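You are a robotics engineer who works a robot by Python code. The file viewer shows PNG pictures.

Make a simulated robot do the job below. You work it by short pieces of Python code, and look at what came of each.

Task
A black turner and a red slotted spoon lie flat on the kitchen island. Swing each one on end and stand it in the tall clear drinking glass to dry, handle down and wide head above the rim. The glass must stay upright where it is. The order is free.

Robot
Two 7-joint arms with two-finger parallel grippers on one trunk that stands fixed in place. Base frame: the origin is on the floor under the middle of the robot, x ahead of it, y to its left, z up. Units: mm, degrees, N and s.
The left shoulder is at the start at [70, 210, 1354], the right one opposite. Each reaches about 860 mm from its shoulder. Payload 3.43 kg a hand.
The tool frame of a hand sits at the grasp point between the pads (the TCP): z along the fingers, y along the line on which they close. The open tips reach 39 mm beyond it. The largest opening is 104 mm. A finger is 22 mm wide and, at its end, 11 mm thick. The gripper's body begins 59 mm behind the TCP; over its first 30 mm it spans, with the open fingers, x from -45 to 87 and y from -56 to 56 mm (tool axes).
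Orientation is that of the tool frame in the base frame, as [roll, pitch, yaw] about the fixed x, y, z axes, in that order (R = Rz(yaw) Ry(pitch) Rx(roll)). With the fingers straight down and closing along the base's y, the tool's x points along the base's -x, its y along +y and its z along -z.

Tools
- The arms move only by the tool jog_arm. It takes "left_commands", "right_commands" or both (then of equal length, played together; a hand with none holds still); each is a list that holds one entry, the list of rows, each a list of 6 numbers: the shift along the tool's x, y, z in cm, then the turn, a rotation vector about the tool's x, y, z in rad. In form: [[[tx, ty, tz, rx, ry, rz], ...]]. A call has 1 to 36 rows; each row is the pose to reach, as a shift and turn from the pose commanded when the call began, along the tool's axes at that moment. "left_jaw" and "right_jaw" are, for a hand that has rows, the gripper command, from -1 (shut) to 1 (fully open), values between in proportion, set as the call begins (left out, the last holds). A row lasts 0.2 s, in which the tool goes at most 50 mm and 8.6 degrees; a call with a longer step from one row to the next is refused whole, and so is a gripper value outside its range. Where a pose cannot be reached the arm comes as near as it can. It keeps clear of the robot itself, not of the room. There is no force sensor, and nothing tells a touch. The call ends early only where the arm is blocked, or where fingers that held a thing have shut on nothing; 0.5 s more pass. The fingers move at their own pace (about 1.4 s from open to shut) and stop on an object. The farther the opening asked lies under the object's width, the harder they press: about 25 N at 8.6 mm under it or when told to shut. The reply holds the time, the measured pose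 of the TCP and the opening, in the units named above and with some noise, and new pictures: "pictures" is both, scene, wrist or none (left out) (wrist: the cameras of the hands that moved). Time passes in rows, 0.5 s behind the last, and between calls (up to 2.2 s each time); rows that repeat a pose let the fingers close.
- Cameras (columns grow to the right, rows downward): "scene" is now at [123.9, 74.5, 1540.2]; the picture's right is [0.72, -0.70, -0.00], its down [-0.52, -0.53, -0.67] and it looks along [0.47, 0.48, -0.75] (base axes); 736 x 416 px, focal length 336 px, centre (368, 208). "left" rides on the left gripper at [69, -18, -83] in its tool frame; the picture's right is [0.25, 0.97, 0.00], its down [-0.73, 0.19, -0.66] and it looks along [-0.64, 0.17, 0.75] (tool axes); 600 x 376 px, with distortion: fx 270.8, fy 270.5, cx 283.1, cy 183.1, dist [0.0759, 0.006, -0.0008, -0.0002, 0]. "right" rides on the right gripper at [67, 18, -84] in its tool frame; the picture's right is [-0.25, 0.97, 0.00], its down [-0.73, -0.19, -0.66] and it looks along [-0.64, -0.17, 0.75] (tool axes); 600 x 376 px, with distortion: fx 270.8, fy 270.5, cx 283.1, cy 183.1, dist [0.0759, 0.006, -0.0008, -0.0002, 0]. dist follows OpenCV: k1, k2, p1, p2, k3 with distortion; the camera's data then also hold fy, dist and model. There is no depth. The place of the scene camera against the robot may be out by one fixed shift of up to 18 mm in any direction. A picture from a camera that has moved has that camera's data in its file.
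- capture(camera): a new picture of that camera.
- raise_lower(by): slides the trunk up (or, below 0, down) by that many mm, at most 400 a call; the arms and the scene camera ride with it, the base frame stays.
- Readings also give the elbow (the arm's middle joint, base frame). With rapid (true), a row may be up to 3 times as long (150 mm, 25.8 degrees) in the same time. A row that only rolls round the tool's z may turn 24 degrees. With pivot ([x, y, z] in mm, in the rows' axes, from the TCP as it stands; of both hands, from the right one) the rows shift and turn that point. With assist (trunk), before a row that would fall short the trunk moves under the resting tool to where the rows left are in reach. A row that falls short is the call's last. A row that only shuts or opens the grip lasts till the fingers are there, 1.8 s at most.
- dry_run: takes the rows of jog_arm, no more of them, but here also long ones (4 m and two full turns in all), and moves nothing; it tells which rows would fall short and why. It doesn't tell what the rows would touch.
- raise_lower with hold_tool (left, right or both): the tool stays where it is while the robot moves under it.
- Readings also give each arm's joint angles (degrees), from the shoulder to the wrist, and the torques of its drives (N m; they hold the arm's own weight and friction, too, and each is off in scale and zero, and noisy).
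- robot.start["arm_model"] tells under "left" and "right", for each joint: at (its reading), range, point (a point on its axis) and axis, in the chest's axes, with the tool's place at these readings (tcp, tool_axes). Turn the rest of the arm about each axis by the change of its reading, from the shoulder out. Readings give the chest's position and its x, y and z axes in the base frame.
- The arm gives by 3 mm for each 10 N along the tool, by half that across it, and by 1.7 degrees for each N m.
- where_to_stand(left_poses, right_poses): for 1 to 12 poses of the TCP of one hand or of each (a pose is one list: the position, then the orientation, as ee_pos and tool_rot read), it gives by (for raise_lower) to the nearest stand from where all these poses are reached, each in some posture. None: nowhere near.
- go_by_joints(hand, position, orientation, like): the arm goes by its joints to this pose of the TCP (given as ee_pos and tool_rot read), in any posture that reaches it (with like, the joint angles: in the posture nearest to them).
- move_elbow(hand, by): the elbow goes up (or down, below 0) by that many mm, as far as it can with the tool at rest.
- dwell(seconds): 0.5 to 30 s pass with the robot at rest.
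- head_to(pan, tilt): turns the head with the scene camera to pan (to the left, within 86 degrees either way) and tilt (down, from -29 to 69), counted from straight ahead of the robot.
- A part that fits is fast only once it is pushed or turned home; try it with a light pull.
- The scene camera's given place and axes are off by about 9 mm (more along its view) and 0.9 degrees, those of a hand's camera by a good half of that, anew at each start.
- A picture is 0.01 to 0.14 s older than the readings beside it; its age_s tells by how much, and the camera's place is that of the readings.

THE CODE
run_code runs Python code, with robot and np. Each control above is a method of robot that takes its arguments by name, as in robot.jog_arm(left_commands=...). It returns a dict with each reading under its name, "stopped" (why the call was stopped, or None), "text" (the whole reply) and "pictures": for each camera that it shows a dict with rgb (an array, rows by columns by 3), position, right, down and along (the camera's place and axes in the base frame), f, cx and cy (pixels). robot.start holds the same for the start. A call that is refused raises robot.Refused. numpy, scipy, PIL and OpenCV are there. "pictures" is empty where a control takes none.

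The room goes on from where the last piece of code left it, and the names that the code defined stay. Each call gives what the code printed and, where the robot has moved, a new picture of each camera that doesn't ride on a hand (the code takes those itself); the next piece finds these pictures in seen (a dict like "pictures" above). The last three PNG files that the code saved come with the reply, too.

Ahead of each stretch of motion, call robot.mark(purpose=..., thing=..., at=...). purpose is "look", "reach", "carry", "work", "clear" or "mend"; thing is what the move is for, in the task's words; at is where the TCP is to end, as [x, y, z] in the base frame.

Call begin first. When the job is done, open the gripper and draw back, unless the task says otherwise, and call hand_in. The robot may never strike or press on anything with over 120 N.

Request:
begin()

```text
The code runs in /workdir/runs/start0.
time: 0.0
left_ee_pos: [370.9, 465.7, 1343.6]
left_tool_rot: [-180.0, 0.0, -180.0]
left_finger_gap: 104.1
left_joint angles: [-4.4, 138.6, 5.0, 103.5, -73.7, 46.2, 114.8]
left_joint torques: [8.67, 14.55, 7.87, -3.34, -0.06, 0.07, 0.0]
left_elbow: [120.3, 440.8, 1617.6]
right_ee_pos: [438.4, 82.6, 1370.7]
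right_tool_rot: [-179.8, 0.0, -180.0]
right_finger_gap: 103.8
right_joint angles: [149.2, -9.4, -120.6, 83.5, -52.4, 62.1, -171.8]
right_joint torques: [12.79, 8.24, 2.87, -6.91, 0.2, 0.17, 0.03]
right_elbow: [260.2, -122.5, 1641.5]
trunk travel left (down, up): [-849.0, 91.0]
chest position: [3.3, 3.9, 1353.5]
chest axes: [[1.0, 0.0004, -0.0029], [-0.0004, 1.0, -0.0023], [0.0029, 0.0023, 1.0]]
head pan, tilt: [45.6, 48.1]
at 0 s; pictures: scene
```

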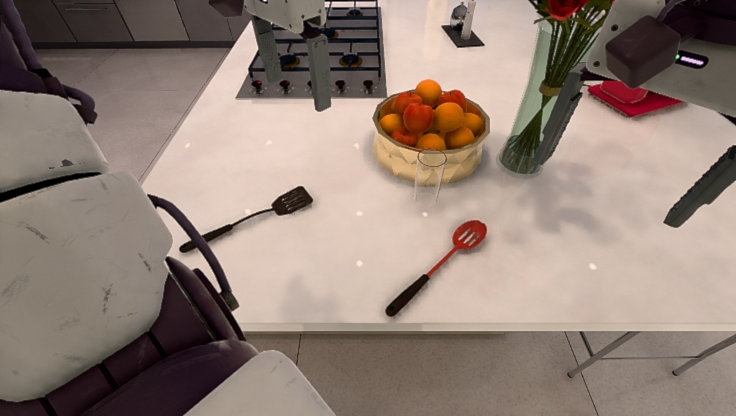

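```python
import numpy as np, cv2
from PIL import Image
print(robot.start.keys())
print(robot.start['arm_model'])
pics={}
for c in ['scene','left','right']:
    r=robot.capture(camera=c)
    p=r['pictures'][c]; pics[c]=p
    print({k:v for k,v in p.items() if k!='rgb'})
    im=Image.fromarray(p['rgb']); im=im.resize((im.width*2,im.height*2),Image.LANCZOS); im.save(f'{c}0.png')
print(r['text'])
```

```text
dict_keys(['stopped', 'text', 'time', 'left_ee_pos', 'left_tool_rot', 'left_finger_gap', 'left_joint angles', 'left_joint torques', 'left_elbow', 'right_ee_pos', 'right_tool_rot', 'right_finger_gap', 'right_joint angles', 'right_joint torques', 'right_elbow', 'trunk travel left (down, up)', 'chest position', 'chest axes', 'head pan, tilt', 'pictures', 'arm_model'])
{'left': {'at': [-4.44, 138.61, 5.04, 103.48, -73.69, 46.17, 114.81], 'range': [[-66.0, 170.0], [-23.0, 147.0], [-147.0, 147.0], [2.0, 144.0], [-84.0, 84.0], [-115.0, 115.0], [-172.0, 172.0]], 'point': [[66.1, 135.7, 0.7], [66.1, 206.4, 0.9], [72.0, 276.7, 80.8], [116.2, 438.7, 266.6], [338.4, 409.0, 246.0], [361.6, 458.8, 193.9], [361.9, 459.0, 138.9]], 'axis': [[0.0, -1.0, -0.0023], [0.9972, 0.0002, -0.0745], [-0.0559, -0.6595, -0.7496], [0.0385, 0.7488, -0.6617], [-0.287, -0.626, -0.7251], [-0.9078, 0.4194, -0.0028], [-0.0047, -0.0037, 1.0]], 'slides': [False, False, False, False, False, False, False], 'tcp': [362.5, 459.6, -5.6], 'tool_axes': [[-1.0, -0.0003, -0.0047], [-0.0004, 1.0, 0.0037], [0.0047, 0.0037, -1.0]]}, 'right': {'at': [149.22, -9.43, -120.56, 83.51, -52.44, 62.12, -171.75], 'range': [[-66.0, 170.0], [-23.0, 147.0], [-147.0, 147.0], [2.0, 144.0], [-84.0, 84.0], [-115.0, 115.0], [-172.0, 172.0]], 'point': [[66.1, -141.9, 0.1], [66.1, -212.6, 0.0], [119.6, -195.3, 90.4], [255.6, -129.3, 290.1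], [363.2, 65.3, 254.5], [429.7, 75.1, 219.5], [430.0, 75.2, 164.5]], 'axis': [[0.0, -1.0, -0.0023], [0.8606, 0.0012, -0.5093], [0.5024, 0.162, 0.8493], [-0.7835, 0.5007, 0.368], [0.4579, 0.0648, 0.8867], [-0.1446, 0.9895, 0.0024], [0.0054, 0.0032, -1.0]], 'slides': [False, False, False, False, False, False, False], 'tcp': [430.7, 75.7, 20.0], 'tool_axes': [[-1.0, -0.0012, -0.0054], [-0.0012, 1.0, 0.0032], [0.0054, 0.0032, -1.0]]}}
{'position': array([ 123.9,   74.5, 1540.2]), 'right': array([ 7.151e-01, -6.991e-01, -5.000e-04]), 'down': array([-0.5219, -0.5334, -0.6657]), 'along': array([ 0.4651,  0.4763, -0.7462]), 'f': 335.8, 'cx': 368.0, 'cy': 208.0, 'age_s': 0.044}
{'position': array([ 301.6,  447.1, 1427.9]), 'right': array([-2.526e-01,  9.676e-01, -1.000e-04]), 'down': array([0.7302, 0.1907, 0.6562]), 'along': array([ 0.6349,  0.1656, -0.7547]), 'f': 270.8, 'cx': 283.1, 'cy': 183.1, 'fy': 270.5, 'dist': array([ 0.0759,  0.006 , -0.0008, -0.0002,  0.    ]), 'model': 'radial', 'age_s': 0.021}
{'position': array([ 371.8,   98.8, 1453.9]), 'right': array([ 0.2531,  0.9675, -0.0011]), 'down': array([ 0.7297, -0.1901,  0.6568]), 'along': array([ 0.6352, -0.1669, -0.754 ]), 'f': 270.8, 'cx': 283.1, 'cy': 183.1, 'fy': 270.5, 'dist': array([ 0.0759,  0.006 , -0.0008, -0.0002,  0.    ]), 'model': 'radial', 'age_s': 0.036}
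taken
at 0 s; pictures: scene0.png, left0.png, right0.png
```

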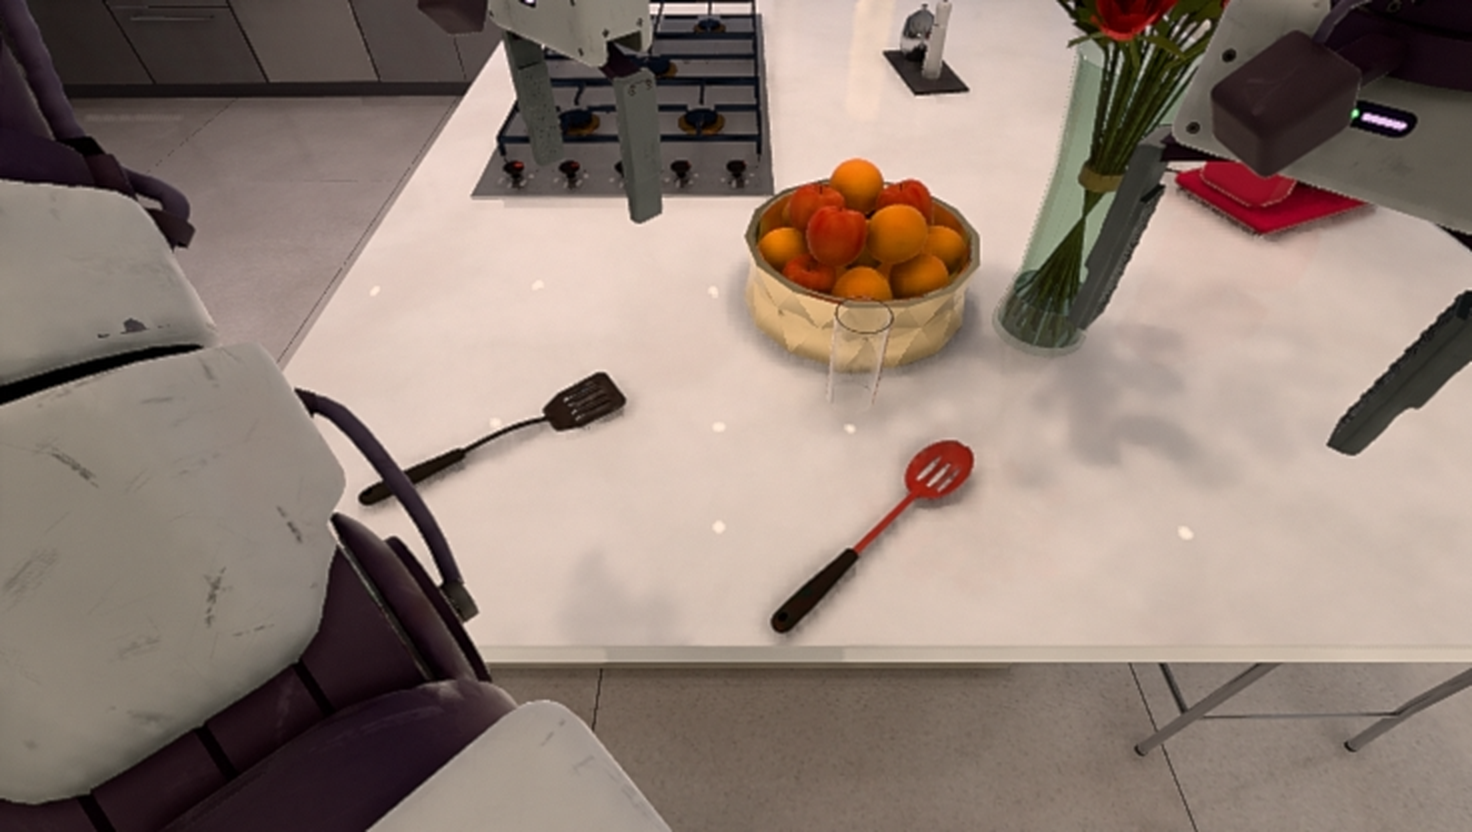

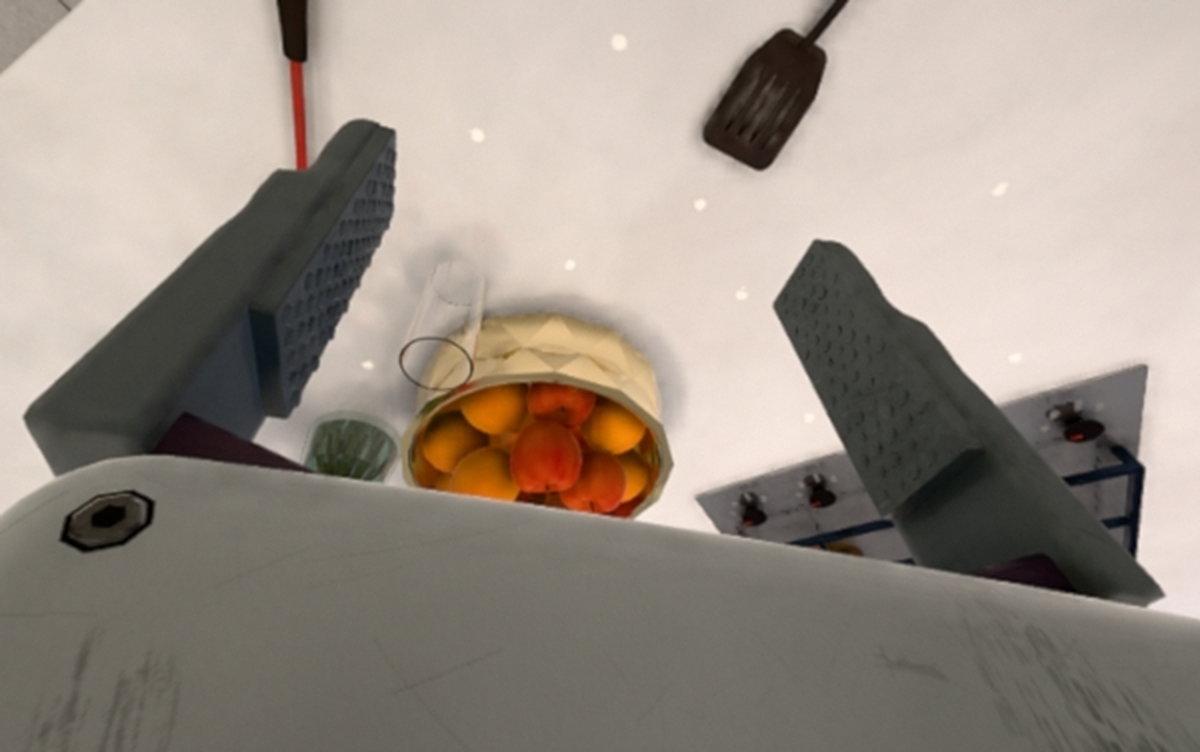

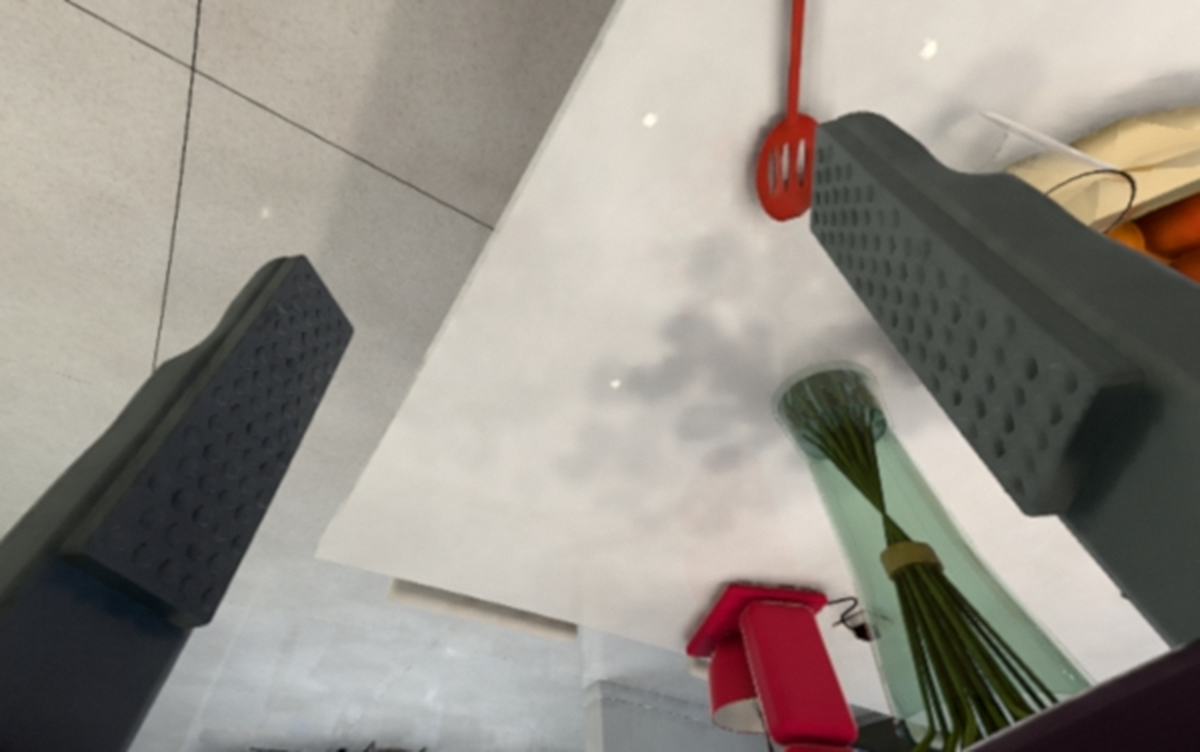

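```python
from scipy.spatial.transform import Rotation as Rot
from PIL import ImageDraw
def Kof(p): return np.array([[p['f'],0,p['cx']],[0,p.get('fy',p['f']),p['cy']],[0,0,1.]])
def Rof(p): return np.array([p['right'],p['down'],p['along']]).T
def ray(p,uv):
    d=np.array(p.get('dist',np.zeros(5)),float)
    n=cv2.undistortPoints(np.array([[uv]],float),Kof(p),d)[0,0]
    v=Rof(p)@np.array([n[0],n[1],1]); return np.array(p['position'],float), v/np.linalg.norm(v)
def proj(p,X):
    X=np.atleast_2d(np.array(X,float))
    c=(X-p['position'])@Rof(p)
    return cv2.projectPoints(c,np.zeros(3),np.zeros(3),Kof(p),np.array(p.get('dist',np.zeros(5)),float))[0][:,0]
def onz(p,uv,z):
    o,v=ray(p,uv); return o+v*(z-o[2])/v[2]
def tri(obs):
    A=np.zeros((3,3));b=np.zeros(3);rs=[]
    for p,uv in obs:
        o,v=ray(p,uv);M=np.eye(3)-np.outer(v,v);A+=M;b+=M@o;rs.append((o,M))
    X=np.linalg.solve(A,b); return X.round(1),[round(float(np.linalg.norm(M@(X-o))),1) for o,M in rs]
def crop(p,box,s,name,grid=10,pts=None,gain=1):
    a=p['rgb']
    if gain!=1: a=(255*(a/255.)**(1/gain)).astype(np.uint8)
    im=Image.fromarray(a).crop(box); im=im.resize((im.width*s,im.height*s),Image.BICUBIC)
    d=ImageDraw.Draw(im)
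    for x in range((box[0]//grid+1)*grid,box[2],grid):
        X=(x-box[0]+.5)*s; d.line([X,0,X,6],fill=(0,0,255)); d.text((X-8,8),str(x),fill=(0,0,255))
    for y in range((box[1]//grid+1)*grid,box[3],grid):
        Y=(y-box[1]+.5)*s; d.line([0,Y,6,Y],fill=(0,0,255)); d.text((8,Y-5),str(y),fill=(0,0,255))
    if pts is not None:
        for u,v in pts:
            X=(u-box[0]+.5)*s;Y=(v-box[1]+.5)*s; d.ellipse([X-2,Y-2,X+2,Y+2],fill=(0,255,0))
    im.save(name)
crop(pics['scene'],(370,130,510,330),6,'a.png')
crop(pics['left'],(170,100,290,220),8,'b.png')
crop(pics['right'],(360,0,600,150),6,'c.png')
```

```text
at 0 s; pictures: a.png, b.png, c.png
```

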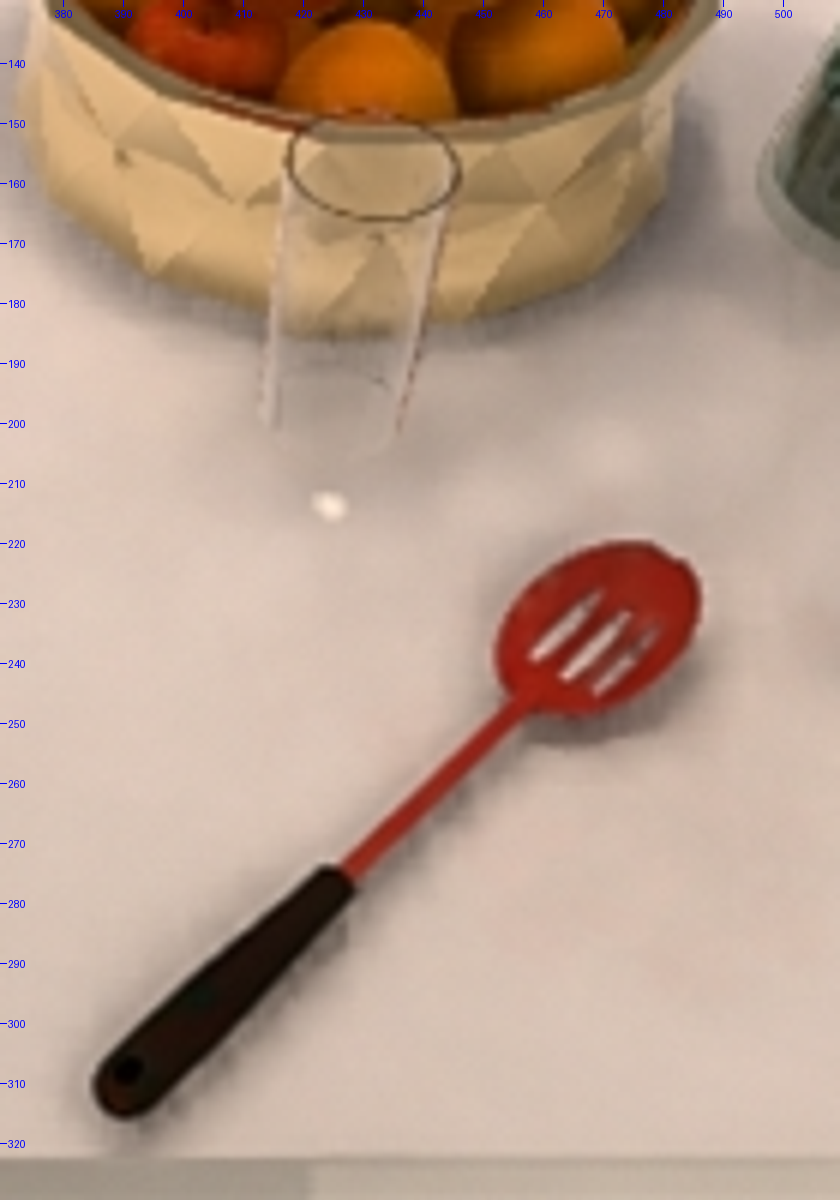

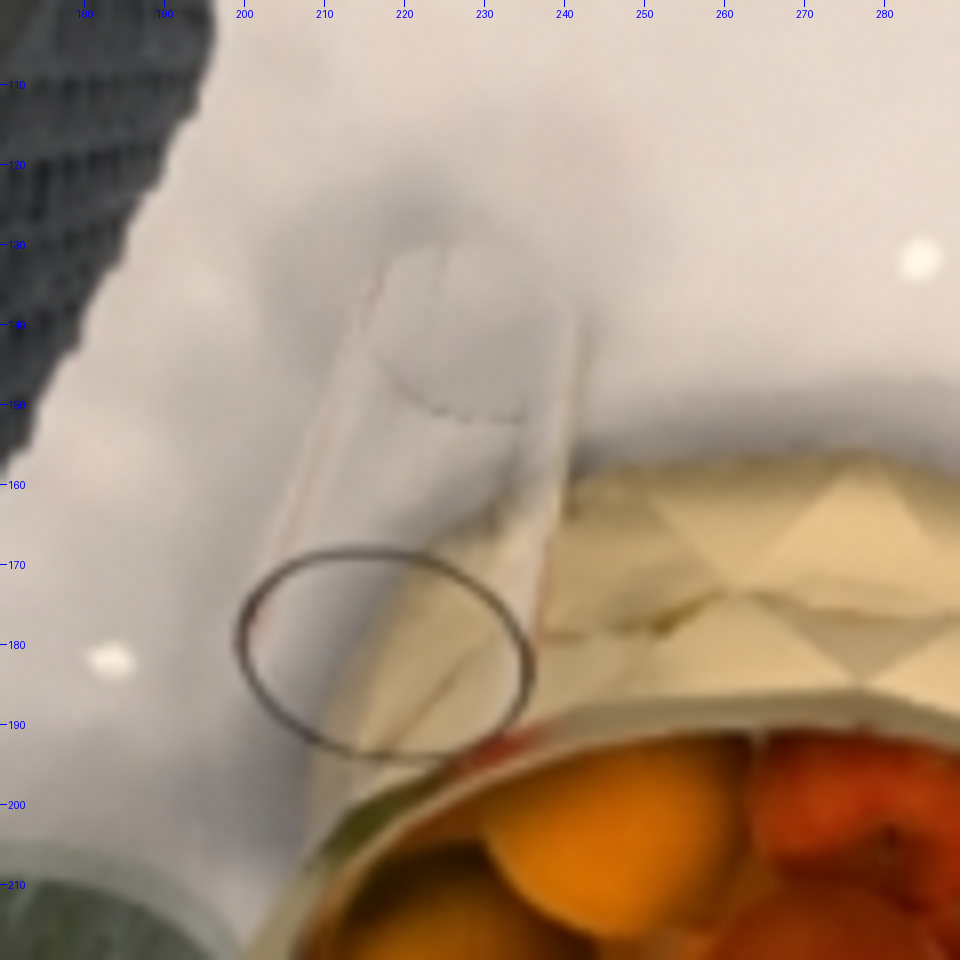

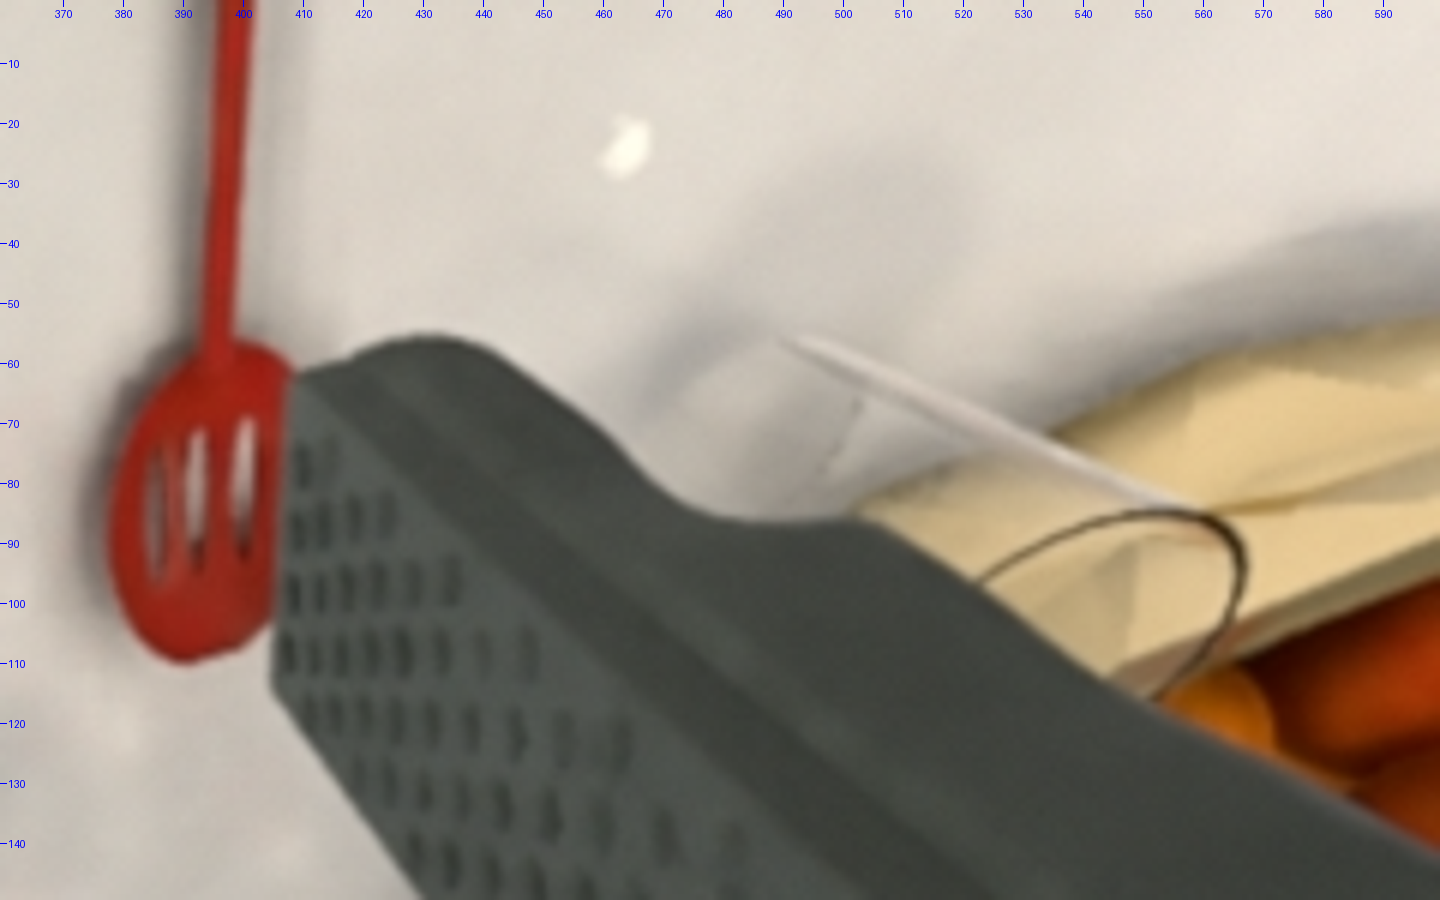

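```python
S,L,Rr=pics['scene'],pics['left'],pics['right']
print('rim',tri([(S,(431.7,157.5)),(L,(217.6,181.4))]))
print('rim3',tri([(S,(431.7,157.5)),(L,(217.6,181.4)),(Rr,(538,104))]))
print('base',tri([(S,(424.7,200)),(L,(228.7,140.5))]))
print('base3',tri([(S,(424.7,200)),(L,(228.7,140.5)),(Rr,(484,72))]))
print('spoon neck',tri([(S,(457,246.5)),(Rr,(395.5,58))]))
print('spoon slot',tri([(S,(468.7,237)),(Rr,(392,82))]))
print('spoon tip',tri([(S,(482,222.5)),(Rr,(394.5,108.5))]))
print('spoon ferrule',tri([(S,(427,275)),(L,(147.5,30.5))]))
print('turner neck',tri([(S,(272.5,208.5)),(L,(404,19.5))]))
print('hob corner',tri([(S,(236,97.5)),(L,(573.5,182))]), tri([(S,(386.5,97)),(L,(347.5,247.5))]))
crop(S,(170,170,330,270),8,'a.png',gain=1.6)
crop(L,(330,0,450,100),8,'b.png',gain=1.6)
crop(L,(100,0,220,100),8,'c.png',gain=1.6)
```

```text
rim (array([ 664.6,  411.2, 1027.6]), [1.3, 1.3])
rim3 (array([ 655.1,  411.9, 1042. ]), [9.0, 1.5, 9.7])
base (array([666.4, 410.4, 878.9]), [0.7, 0.7])
base3 (array([656.7, 411.6, 897.4]), [9.8, 1.5, 10.7])
spoon neck (array([586.8, 257.2, 901.5]), [4.0, 4.0])
spoon slot (array([635.3, 255.2, 893.3]), [3.1, 3.1])
spoon tip (array([691.9, 257.8, 899.5]), [4.6, 4.6])
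spoon ferrule (array([475.7, 254.8, 900.2]), [2.3, 2.3])
turner neck (array([353.4, 673.5, 878. ]), [2.2, 2.2])
hob corner (array([ 616.8, 1366.8,  807.4]), [3.3, 3.3]) (array([974.2, 843.5, 883.9]), [3.6, 3.6])
at 0 s; pictures: a.png, b.png, c.png
```

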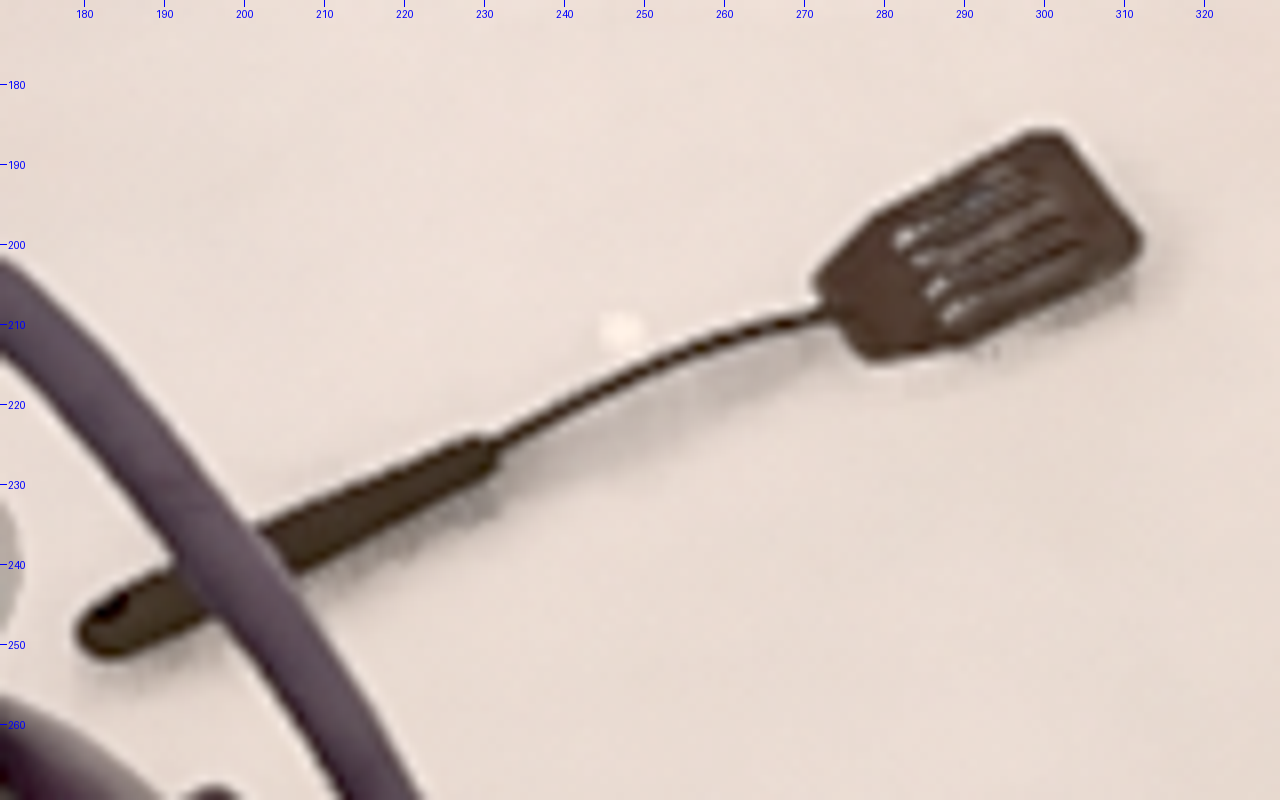

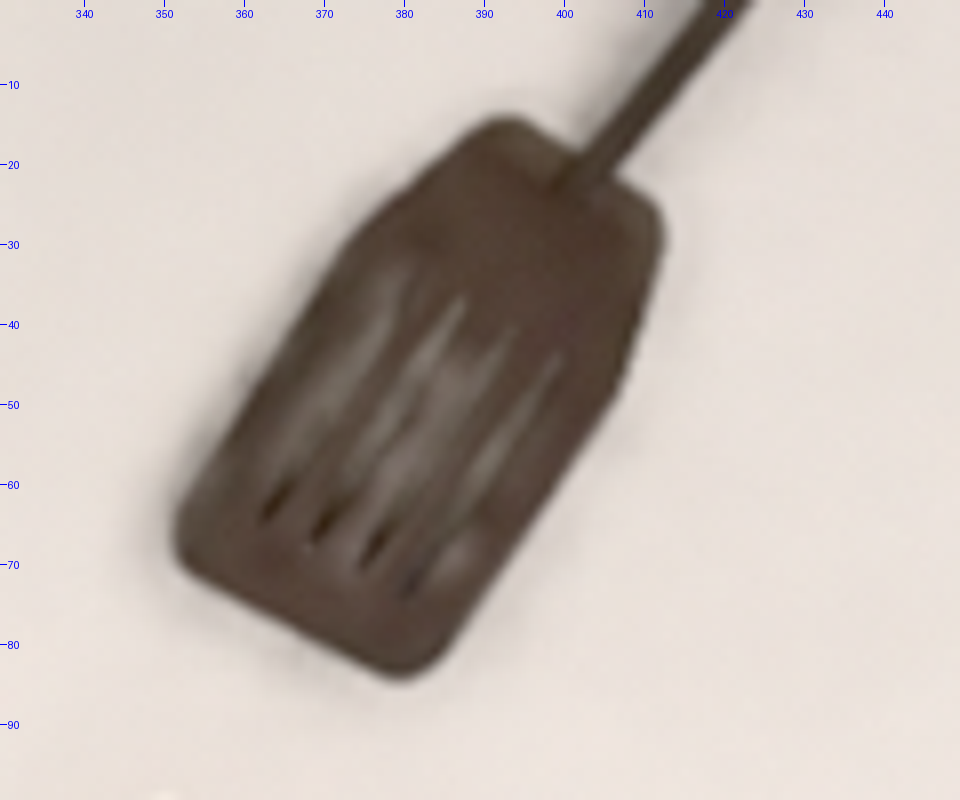

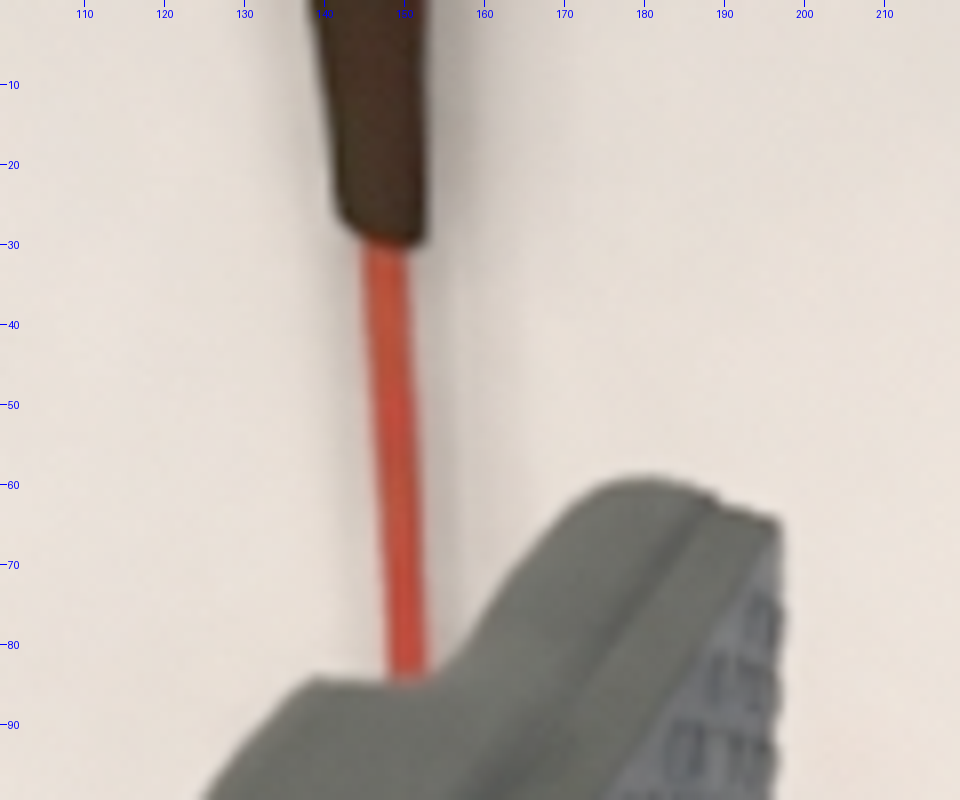

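```python
for n,uv,z in [('sp end',(387.5,314),900),('sp ferr',(427,275),905),('sp neck',(457,246.5),905),('sp tip',(482,222.5),905),
   ('t end',(179,250),900),('t ferr',(231,225.5),915),('t neck',(272.5,208.5),900),('t tip',(307,192.5),900),
   ('edge',(250,322.5),892),('edge2',(730,322.5),892),('edge3',(140,185),892),('edge4',(250,22),892),('vase',(521,160),892),('bowl',(431,120),1000)]:
    print(n,onz(S,uv,z).round())
print('LR rim',tri([(L,(217.6,181.4)),(Rr,(538,104))]))
print('vase',tri([(L,(175,224)),(Rr,(413,204)),(S,(521,160))]))
AM=robot.start['arm_model']
def fk(hand,q,chest=None,allp=False):
    m=AM[hand]; R=np.eye(3); t=np.zeros(3); P=[]
    for i in range(7):
        a=np.array(m['axis'][i]);a=a/np.linalg.norm(a);p=np.array(m['point'][i])
        P.append(R@p+t)
        Ri=Rot.from_rotvec(a*np.radians(q[i]-m['at'][i])).as_matrix()
        t=R@(p-Ri@p)+t; R=R@Ri
    T=R@np.array(m['tcp'])+t; A=R@np.array(m['tool_axes']).T
    cp=np.array(robot.start['chest position'] if chest is None else chest); CA=np.array(robot.start['chest axes']).T
    if allp: return CA@T+cp,CA@A,[CA@p+cp for p in P]
    return CA@T+cp,CA@A
print(fk('left',robot.start['left_joint angles'],allp=True))
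print(fk('right',robot.start['right_joint angles'],allp=True))
```

```text
sp end [353. 253. 900.]
sp ferr [476. 253. 905.]
sp neck [583. 252. 905.]
sp tip [686. 251. 905.]
t end [122. 695. 900.]
t ferr [241. 662. 915.]
t neck [348. 652. 900.]
t tip [445. 636. 900.]
edge [148. 434. 892.]
edge2 [ 828. -231.  892.]
edge3 [138. 989. 892.]
edge4 [ 988. 1822.  892.]
vase [985. 307. 892.]
bowl [ 819.  533. 1000.]
LR rim (array([ 650.6,  413.6, 1051.1]), [4.4, 4.4])
vase (array([969.2, 302. , 915.2]), [6.0, 14.7, 8.9])
(array([ 365.32198616,  463.65706878, 1345.76384939]), array([[-1.00001387e+00, -1.04386727e-03,  1.44481978e-03],
       [-9.66691864e-04,  1.00000873e+00,  8.56560094e-04],
       [-1.44544472e-03,  8.55755865e-04, -1.00002333e+00]]), [array([  69.34775,  139.62805, 1353.6962 ]), array([  69.3200239 ,  210.32850999, 1353.73359007]), array([  75.36700716,  280.82857129, 1433.44678432]), array([ 119.91018807,  443.3222303 , 1618.73485449]), array([ 342.07081818,  413.72869259, 1597.55696441]), array([ 365.07143453,  463.42435249, 1545.26855702]), array([ 365.19240247,  463.46799766, 1490.26714886])])
(array([ 434.36863643,   79.65554557, 1372.06266241]), array([[-1.00001372, -0.00215711,  0.00265061],
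       [-0.00217708,  1.00000509,  0.00150709],
       [-0.00265095,  0.00150666, -1.0000219 ]]), [array([  69.45705, -137.97333, 1353.73468]), array([  69.48506185, -208.67355999, 1353.79728993]), array([ 123.276496  , -191.19921134, 1443.99143869]), array([ 259.93311187, -124.82227277, 1643.11961112]), array([ 367.52643241,   69.64803286, 1606.78960534]), array([ 433.91716837,   79.39335767, 1571.5667543 ]), array([ 434.06595917,   79.40024807, 1516.56567028])])
at 0 s; pictures: none, as the robot has not moved
```

```python
from scipy.optimize import least_squares
ez=np.array([0,0,1.])
def ori(psi,phi,roll=0):
    a=np.array([np.cos(np.radians(psi)),np.sin(np.radians(psi)),0]);c,s=np.cos(np.radians(phi)),np.sin(np.radians(phi))
    z=c*a-s*ez;x=s*a+c*ez
    return np.array([x,np.cross(z,x),z]).T@Rot.from_euler('z',roll,degrees=True).as_matrix()
def rpy(R): return Rot.from_matrix(R).as_euler('xyz',degrees=True)
def Rrpy(e): return Rot.from_euler('xyz',e,degrees=True).as_matrix()
rng=np.array(AM['left']['range'])
def ik(p,R,q0,chest=None):
    def f(q):
        T,A=fk('left',q,chest)
        return np.r_[(T-p),200*Rot.from_matrix(R.T@A).as_rotvec(),0.003*(q-q0)]
    s=least_squares(f,np.clip(q0,rng[:,0]+1.1,rng[:,1]-1.1),bounds=(rng[:,0]+1,rng[:,1]-1),max_nfev=60)
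    return s.x,np.linalg.norm(s.fun[:6])
cmdP=np.array(robot.start['left_ee_pos']);cmdR=Rrpy(robot.start['left_tool_rot'])
def rows_of(poses,P0=None,R0=None):
    P0=cmdP if P0 is None else P0;R0=cmdR if R0 is None else R0
    out=[];prev=np.zeros(3)
    for p,R in poses:
        rv=Rot.from_matrix(R0.T@R).as_rotvec()
        n=np.linalg.norm(rv)
        if n>1e-6:
            alt=rv*(n-2*np.pi)/n
            if np.linalg.norm(alt-prev)<np.linalg.norm(rv-prev): rv=alt
        prev=rv
        out.append([float(v) for v in np.r_[R0.T@(np.array(p)-P0)/10,rv]])
    return out
plan=[((350,560,1230),90,95),((320,650,1100),-11,105),((280,660,935),-11,112),((330,630,1100),-11,100),((480,520,1230),-15,55),((640,418,1250),-20,28),((640,418,1090),-20,28),
      ((560,440,1130),-20,35),((520,330,1130),-5,80),((530,254,1050),0,108),((520,254,935),0,112),((520,260,1100),10,95),((590,310,1230),35,50),((645,390,1250),60,25),((645,390,1090),60,25)]
poses=[(np.array(p,float),ori(a,b)) for p,a,b in plan]
q=np.array(robot.start['left_joint angles'])
for p,R in poses:
    q,e=ik(p,R,q);print(p,q.round(),round(e,1),fk('left',q,allp=True)[2][3].round())
print(robot.dry_run(left_commands=[rows_of(poses)])['text'])
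print(robot.where_to_stand(left_poses=[list(map(float,np.r_[p,rpy(R)])) for p,R in poses[2:3]+poses[4:]])['text'])
```

```text
[ 350.  560. 1230.] [-10. 134. -22.  97. -48.  43.  18.] 0.0 [ 138.  475. 1583.]
[ 320.  650. 1100.] [-47. 138. -36.  83. -14.  43. -73.] 0.0 [ 271.  460. 1509.]
[280. 660. 935.] [-65. 118.  -5.  79. -37.  22. -87.] 30.2 [ 229.  526. 1395.]
[ 330.  630. 1100.] [-35. 125. -16.  85. -47.  33. -89.] 0.0 [ 205.  507. 1498.]
[ 480.  520. 1230.] [ -1. 115. -12. 102. -35.  19. -78.] 0.0 [ 100.  534. 1500.]
[ 640.  418. 1250.] [-41. 117.  19.  96.  -1.   5. -72.] 0.0 [ 203.  521. 1465.]
[ 640.  418. 1090.] [-65. 132.  -0.  88.  36.  -7. -65.] 10.7 [ 298.  474. 1427.]
[ 560.  440. 1130.] [-46. 130. -18. 102.  35.  -3. -69.] 0.0 [ 248.  488. 1487.]
[ 520.  330. 1130.] [-46. 146.  18. 107. -34.  14. -33.] 0.0 [ 303.  402. 1543.]
[ 530.  254. 1050.] [-65. 146.  38.  95. -50.  28. -31.] 56.7 [ 356.  394. 1461.]
[520. 254. 935.] [-65. 146.  21. 102. -27.  19. -26.] 117.6 [ 354.  400. 1455.]
[ 520.  260. 1100.] [-65. 146.  48.  96. -62.  22. -22.] 6.2 [ 356.  390. 1465.]
[ 590.  310. 1230.] [-56. 146.  56. 108. -78. -16.  14.] 0.0 [ 333.  388. 1514.]
[ 645.  390. 1250.] [-63. 146.  54.  92. -83. -38.  21.] 45.8 [ 352.  389. 1478.]
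[ 645.  390. 1090.] [-65. 146.  33.  99. -58. -38.  24.] 85.5 [ 355.  395. 1459.]
left hand would fall short: row 3, 7, 10, 11, 12, 14, 15 (row 3: joint 1 at its end (1 is at the shoulder); short by 41.0 mm and 2.0 degrees; another posture of the arm reaches the last pose; with assist the robot looks for a place from which the rows are in reach)
by: -100.0
at 0 s; pictures: scene
```

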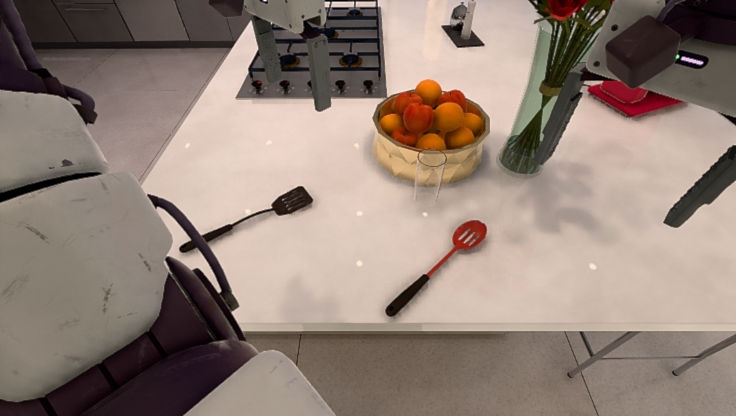

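```python
import time
c0=np.array(robot.start['chest position'])
def margin(q): return np.minimum(q-rng[:,0],rng[:,1]-q).min()
def ikm(p,R,q0,chest=None):
    def f(q):
        T,A=fk('left',q,chest)
        m=np.minimum(q-rng[:,0],rng[:,1]-q)
        return np.r_[(T-p),200*Rot.from_matrix(R.T@A).as_rotvec(),0.01*(q-q0),0.04*np.maximum(0,25-m)]
    s=least_squares(f,np.clip(q0,rng[:,0]+1.1,rng[:,1]-1.1),bounds=(rng[:,0]+1,rng[:,1]-1),max_nfev=40)
    return s.x,np.linalg.norm(s.fun[:6])
t0=time.time()
for dz,q in [(-200,np.array(robot.start['left_joint angles'])),(-100,np.array([120,50,-120,100,-30,40,0.]))]:
    print(dz)
    for p,R in poses:
        q,e=ikm(p,R,q,c0+dz*ez);print(p,q.round(),round(e,1),fk('left',q,c0+dz*ez,allp=True)[2][3].round(),round(margin(q)))
print(time.time()-t0)
```

```text
-200
[ 350.  560. 1230.] [-10. 146. -13.  72. -83.  65. -15.] 15.9 [ 148.  415. 1435.] 1
[ 320.  650. 1100.] [ -28.  143.  -29.   71.  -62.   61. -110.] 0.0 [ 224.  434. 1384.] 4
[280. 660. 935.] [ -37.  127.  -18.   79.  -60.   38. -100.] 0.0 [ 217.  499. 1302.] 20
[ 330.  630. 1100.] [ -21.  141.  -23.   76.  -65.   55. -107.] 0.0 [ 193.  444. 1393.] 6
[ 480.  520. 1230.] [ -2. 127.  11.  82. -60.  42. -84.] 0.0 [ 106.  489. 1373.] 20
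[ 640.  418. 1250.] [-26. 123.  34.  84. -28.  22. -68.] 0.0 [ 182.  499. 1329.] 24
[ 640.  418. 1090.] [-40. 114.  30.  95. -14.   7. -75.] 0.0 [ 190.  529. 1258.] 26
[ 560.  440. 1130.] [-16. 105.  28. 103. -41.  12. -78.] 0.0 [ 125.  549. 1249.] 41
[ 520.  330. 1130.] [-31. 144.  36.  95. -67.  37. -47.] 0.0 [ 241.  405. 1398.] 3
[ 530.  254. 1050.] [-55. 146.  58.  86. -83.  40. -43.] 46.0 [ 332.  388. 1317.] 1
[520. 254. 935.] [-65. 146.  54.  88. -74.  35. -40.] 41.4 [ 356.  389. 1268.] 1
[ 520.  260. 1100.] [-47. 146.  57.  90. -83.  38. -32.] 19.1 [ 305.  388. 1354.] 1
[ 590.  310. 1230.] [-35. 146.  60.  94. -83.   3.  -6.] 21.6 [ 260.  387. 1398.] 1
[ 645.  390. 1250.] [-42. 146.  55.  87. -83. -26.   2.] 59.6 [ 288.  389. 1372.] 1
[ 645.  390. 1090.] [-58. 146.  53.  93. -83. -34.  18.] 47.6 [ 339.  389. 1303.] 1
-100
[ 350.  560. 1230.] [ 157.   67. -146.   85.  -83.   25.   12.] 131.1 [ 154.  529. 1388.] 1
[ 320.  650. 1100.] [ 129.   69. -146.   59.  -83.   15. -118.] 99.1 [ 197.  536. 1325.] 1
[280. 660. 935.] [ 112.   72. -144.   65.  -83.   12. -112.] 0.0 [ 194.  544. 1277.] 1
[ 330.  630. 1100.] [ 134.   70. -146.   66.  -83.   16. -112.] 91.4 [ 185.  539. 1329.] 1
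[ 480.  520. 1230.] [ 156.   77. -126.   89.  -83.   15.  -91.] 0.0 [ 129.  551. 1342.] 1
[ 640.  418. 1250.] [ 131.   70. -120.   92.  -36.    9.  -80.] 0.0 [ 190.  535. 1337.] 27
[ 640.  418. 1090.] [ 108.   73. -122.   94.  -12.    1.  -86.] 0.0 [ 198.  542. 1277.] 25
[ 560.  440. 1130.] [ 120.   85. -115.  105.  -38.    2.  -87.] 0.0 [ 127.  562. 1272.] 32
[ 520.  330. 1130.] [ 133.   46. -130.  102.  -71.   20.  -44.] 0.0 [ 273.  451. 1420.] 13
[ 530.  254. 1050.] [ 116.   20. -139.   74.  -74.   47.  -47.] 0.0 [ 386.  312. 1383.] 8
[520. 254. 935.] [ 100.   19. -136.   67.  -71.   41.  -48.] 0.0 [ 410.  308. 1294.] 11
[ 520.  260. 1100.] [ 126.   31. -132.   93.  -70.   34.  -25.] 0.0 [ 337.  373. 1424.] 14
[ 590.  310. 1230.] [ 141.   29. -134.  103.  -73.   -0.    8.] 0.0 [ 287.  361. 1492.] 11
[ 645.  390. 1250.] [ 131.   15. -145.   83.  -83.  -15.   25.] 0.0 [ 350.  283. 1461.] 1
[ 645.  390. 1090.] [ 112.   15. -144.   83.  -83.  -27.   39.] 0.0 [ 401.  287. 1359.] 1
1.0299804210662842
at 0 s; pictures: none, as the robot has not moved
```

```python
rs=np.random.RandomState(0)
def sols(p,R,dz,n=14):
    out=[]
    for k in range(n):
        q0=rs.uniform(rng[:,0]+20,rng[:,1]-20)
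        q,e=ikm(p,R,q0,c0+dz*ez)
        if e<1:
            q,e=ikm(p,R,q,c0+dz*ez);q,e=ikm(p,R,q,c0+dz*ez)
            out.append(q)
    return sorted(out,key=lambda q:q[0])
for dz in [0,-100]:
  for i in [2,5,10,13]:
    p,R=poses[i];print(dz,plan[i])
    last=None
    for q in sols(p,R,dz):
        if last is None or np.abs(q-last).max()>12:
            print('    ',q.round(),round(margin(q)),fk('left',q,c0+dz*ez,allp=True)[2][3].round());last=q
```

```text
0 ((280, 660, 935), -11, 112)
     [  11.   36.   37.   70.    4. -114.  117.] 1 [ 143.  434. 1086.]
     [ 79.  34. 118.  60.  59.  23. -19.] 25 [ 342.  430. 1284.]
     [  81.   68. -127.   55.  -71.   14. -112.] 13 [ 221.  530. 1311.]
     [ 81.  34. 122.  62.  54.  26. -23.] 25 [ 342.  432. 1294.]
     [  81.   68. -127.   55.  -71.   14. -112.] 13 [ 221.  530. 1311.]
0 ((640, 418, 1250), -20, 28)
     [-38. 122.   9.  96.   8.   5. -68.] 25 [ 213.  508. 1488.]
     [  51.   64.  -22.   91.  -59.   -9. -103.] 25 [ 217.  523. 1269.]
     [  63.   -1.   52.   95.   24. -111.   95.] 4 [ 394.  228. 1208.]
     [  65.   -3.   59.   95.   10. -111.  103.] 4 [ 400.  216. 1220.]
     [ 110.   74. -111.   95.  -26.    3.  -86.] 36 [ 190.  544. 1385.]
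     [126.  19. 134.  88.  71. -16. -35.] 13 [ 349.  346. 1528.]
0 ((520, 254, 935), 0, 112)
     [  86.   16. -133.   52.  -70.   36.  -54.] 14 [ 415.  285. 1306.]
     [ 86.  -7. 132.  53.  68.  38.  43.] 15 [ 422.  188. 1307.]
0 ((645, 390, 1250), 60, 25)
     [  60.   37.  -44.   95.  -14. -113.  -95.] 2 [ 337.  407. 1225.]
     [ 61. -21.  23.  87.  75. -16. 115.] 2 [ 376.   96. 1214.]
     [  62.   39.  -49.   96.   -6. -112. -100.] 3 [ 337.  414. 1234.]
-100 ((280, 660, 935), -11, 112)
     [-55. 123. -11.  77. -48.  33. -92.] 11 [ 241.  510. 1340.]
     [ 94.  31. 110.  74.  59.  29. -30.] 25 [ 361.  416. 1264.]
     [105.  33. 123.  79.  35.  37. -44.] 24 [ 346.  427. 1311.]
     [ 112.   72. -144.   65.  -83.   12. -112.] 1 [ 194.  544. 1277.]
-100 ((640, 418, 1250), -20, 28)
     [-35. 115.  37.  93. -24.  11. -73.] 31 [ 184.  526. 1373.]
     [ 87.  69. -55.  88. -60.  -1. -92.] 24 [ 222.  533. 1263.]
     [102.  71. -79.  90. -51.   4. -88.] 33 [ 207.  537. 1290.]
     [ 122.   71. -107.   91.  -41.    7.  -82.] 40 [ 195.  537. 1322.]
     [138.  17. 132.  86.  68.  -5. -26.] 15 [ 309.  333. 1487.]
-100 ((520, 254, 935), 0, 112)
     [ 100.   19. -135.   67.  -71.   41.  -48.] 12 [ 410.  308. 1294.]
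     [101. -11. 134.  69.  67.  43.  36.] 12 [ 420.  166. 1297.]
-100 ((645, 390, 1250), 60, 25)
     [ 76. -22.  28.  84.  78. -11. 105.] 1 [ 400.   91. 1197.]
at 0 s; pictures: none, as the robot has not moved
```

```python
plan=[((280,660,1150),-11,90),((280,660,1100),-11,95),((280,660,1050),-11,100),((285,660,1000),-11,108),((285,660,935),-11,108),((300,650,1030),-11,100),((420,560,1160),0,60),((560,430,1250),20,28),((640,400,1250),30,25),((640,400,1090),30,25),((660,410,1090),30,40),
      ((580,360,1150),25,45),((520,290,1100),10,80),((520,254,1050),0,100),((520,254,1000),0,112),((520,254,935),0,112),((520,260,1030),0,100),((540,330,1180),-20,55),((640,430,1250),-45,22),((640,430,1090),-45,22)]
poses=[(np.array(p,float),ori(a,b)) for p,a,b in plan]
for dz,q in [(0,np.array([100,70,-130,70,-70,10,-100.]))]:
    for (p,R),pl in zip(poses,plan):
        q,e=ikm(p,R,q,c0+dz*ez);print(pl,q.round(),round(e,1),fk('left',q,c0+dz*ez,allp=True)[2][3].round(),round(margin(q)))
qa=np.array(robot.start['left_joint angles']);qb,e=ikm(*poses[1],np.array([100,70,-130,70,-70,10,-100.]))
for s in np.linspace(0,1,9):
    T,A,P=fk('left',qa+(qb-qa)*s,allp=True);print(T.round(),A[:,2].round(2),P[3].round())
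```

```text
((280, 660, 1150), -11, 90) [ 132.   78. -146.   55.  -83.   17. -127.] 76.4 [ 154.  554. 1395.] 1
((280, 660, 1100), -11, 95) [ 129.   80. -146.   63.  -83.   12. -121.] 43.5 [ 146.  557. 1383.] 1
((280, 660, 1050), -11, 100) [ 127.   82. -146.   71.  -83.    7. -115.] 7.5 [ 135.  560. 1372.] 1
((285, 660, 1000), -11, 108) [  99.   75. -130.   64.  -79.    9. -113.] 0.0 [ 183.  548. 1352.] 5
((285, 660, 935), -11, 108) [  82.   71. -126.   58.  -68.   13. -111.] 0.0 [ 206.  538. 1318.] 16
((300, 650, 1030), -11, 100) [ 108.   82. -126.   71.  -83.    4. -112.] 0.0 [ 144.  559. 1359.] 1
((420, 560, 1160), 0, 60) [105.  96. -93. 104. -73.  -3. -82.] 0.0 [  63.  567. 1350.] 11
((560, 430, 1250), 20, 28) [ 113.   72. -105.  123.  -64.  -48.  -31.] 0.0 [ 197.  540. 1398.] 20
((640, 400, 1250), 30, 25) [ 118.   48. -123.  107.  -67.  -50.   -7.] 0.0 [ 304.  456. 1461.] 17
((640, 400, 1090), 30, 25) [  95.   49. -125.  100.  -37.  -65.  -25.] 0.0 [ 322.  462. 1359.] 22
((660, 410, 1090), 30, 40) [  98.   47. -120.   90.  -48.  -42.  -24.] 0.0 [ 329.  454. 1376.] 27
((580, 360, 1150), 25, 45) [ 114.   49. -125.  114.  -66.  -37.   -4.] 0.0 [ 306.  462. 1442.] 18
((520, 290, 1100), 10, 80) [ 114.   43. -125.  107.  -64.    2.  -19.] 0.0 [ 328.  436. 1448.] 20
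((520, 254, 1050), 0, 100) [ 105.   29. -128.   85.  -66.   24.  -36.] 0.0 [ 385.  363. 1418.] 18
((520, 254, 1000), 0, 112) [  95.   19. -134.   63.  -70.   39.  -49.] 0.0 [ 413.  303. 1365.] 13
((520, 254, 935), 0, 112) [  86.   16. -133.   52.  -69.   37.  -53.] 0.0 [ 415.  285. 1307.] 14
((520, 260, 1030), 0, 100) [ 102.   30. -128.   84.  -66.   22.  -38.] 0.0 [ 386.  366. 1402.] 18
((540, 330, 1180), -20, 55) [ 119.   67. -117.  115.  -54.   -6.  -63.] 0.0 [ 219.  527. 1420.] 29
((640, 430, 1250), -45, 22) [ 105.   70. -114.   72.  -15.   42. -100.] 0.0 [ 217.  534. 1380.] 33
((640, 430, 1090), -45, 22) [  75.   64. -106.   61.    6.   44. -101.] 0.0 [ 245.  516. 1298.] 41
[ 365.  464. 1346.] [ 0.  0. -1.] [ 120.  443. 1619.]
[ 312.  555. 1334.] [ 0.13 -0.04 -0.99] [  49.  482. 1583.]
[ 261.  613. 1281.] [ 0.21 -0.11 -0.97] [   2.  514. 1528.]
[ 232.  638. 1204.] [ 0.24 -0.19 -0.95] [ -16.  539. 1463.]
[ 229.  636. 1126.] [ 0.22 -0.27 -0.94] [  -6.  555. 1405.]
[ 245.  623. 1066.] [ 0.16 -0.32 -0.93] [  26.  564. 1362.]
[ 270.  618. 1033.] [ 0.06 -0.3  -0.95] [  70.  567. 1344.]
[ 294.  634. 1034.] [-0.03 -0.2  -0.98] [ 114.  564. 1352.]
[ 307.  676. 1070.] [-0.1  -0.02 -0.99] [ 146.  557. 1383.]
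at 0 s; pictures: none, as the robot has not moved
```

```python
for dz in [-120]:
  for nm,qs in [('A',[-35,115,37,93,-24,11,-73]),('B',[122,71,-107,91,-41,7,-82])]:
    for psi in [-65,-50,-30,0,15,30,45]:
        s=''
        for z in [1240,1085]:
            q=np.array(qs,float)
            R=ori(psi,28);p=np.array([657,411,z])-27*R[:,2]*[1,1,0]
            for k in range(2): q,e=ikm(p,R,q,c0+dz*ez)
            s+=f'{q.round()} e{e:.0f} m{margin(q):.0f} | '
        print(dz,nm,psi,s)
  q=np.array(robot.start['left_joint angles'])
  for pl in [((340,560,1170),85,95),((290,650,1100),-11,100)]+plan[1:7]:
    q,e=ikm(np.array(pl[0]),ori(*pl[1:]),q,c0+dz*ez);print(pl,q.round(),round(e,1),round(margin(q)))
```

```text
-120 A -65 [-64. 130.  47.  37.  -7.  85. -93.] e0 m2 | [-65. 124.  27.  60.  21.  59. -84.] e33 m1 | 
-120 A -50 [-46. 123.  30.  64.   1.  58. -79.] e0 m20 | [-65. 124.  20.  63.  33.  46. -71.] e1 m1 | 
-120 A -30 [-37. 115.  37.  85. -21.  26. -80.] e0 m29 | [-49. 121.  10.  87.  18.  17. -74.] e0 m17 | 
-120 A 0 [-32. 119.  37. 104. -35. -13. -53.] e0 m28 | [-45. 123.  16. 107.  -2. -26. -57.] e0 m21 | 
-120 A 15 [-41. 124.  52. 106. -54. -28. -34.] e0 m23 | [-50. 129.  27. 110. -23. -42. -35.] e0 m16 | 
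-120 A 30 [-42. 138.  47. 103. -67. -30.  -8.] e0 m9 | [-58. 138.  40. 107. -56. -47.  -2.] e0 m8 | 
-120 A 45 [-48. 146.  53.  95. -83. -29.   7.] e7 m1 | [-65. 146.  49.  98. -78. -42.  19.] e7 m1 | 
-120 B -65 [ 116.   47. -131.   33.  -23.   87. -107.] e0 m16 | [  97.   53. -122.   40.  -11.   76. -109.] e0 m25 | 
-120 B -50 [ 124.   60. -122.   60.  -36.   56. -105.] e0 m25 | [ 100.   65. -114.   65.  -20.   48. -108.] e0 m33 | 
-120 B -30 [ 123.   70. -108.   83.  -41.   22.  -91.] e0 m39 | [ 103.   73. -113.   87.  -18.   17.  -94.] e0 m34 | 
-120 B 0 [ 125.   68. -107.  103.  -51.  -18.  -60.] e0 m33 | [ 106.   72. -114.  107.  -23.  -28.  -71.] e0 m33 | 
-120 B 15 [ 132.   58. -118.  105.  -60.  -30.  -37.] e0 m24 | [ 106.   65. -113.  109.  -39.  -46.  -49.] e0 m34 | 
-120 B 30 [ 136.   44. -129.  103.  -70.  -31.   -9.] e0 m14 | [ 113.   48. -124.  106.  -63.  -51.   -8.] e0 m21 | 
-120 B 45 [ 135.   29. -136.   95.  -79.  -24.   11.] e0 m5 | [ 115.   31. -134.   97.  -78.  -41.   23.] e0 m6 | 
((340, 560, 1170), 85, 95) [ -5. 135. -16.  93. -63.  48.   4.] 0.0 12
((290, 650, 1100), -11, 100) [ -16.  131.  -27.   84.  -60.   42. -102.] 0.0 16
((280, 660, 1100), -11, 95) [  -8.  128.  -29.   84.  -61.   40. -105.] 0.0 19
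((280, 660, 1050), -11, 100) [ -17.  124.  -25.   84.  -60.   35. -102.] 0.0 23
((285, 660, 1000), -11, 108) [ -35.  124.  -16.   80.  -59.   34. -100.] 0.0 23
((285, 660, 935), -11, 108) [-46. 120. -10.  78. -54.  30. -97.] 0.0 20
((300, 650, 1030), -11, 100) [-22. 123. -20.  84. -59.  34. -99.] 0.0 24
((420, 560, 1160), 0, 60) [ 16. 119. -17. 104. -52.  20. -70.] 0.0 28
at 0 s; pictures: none, as the robot has not moved
```

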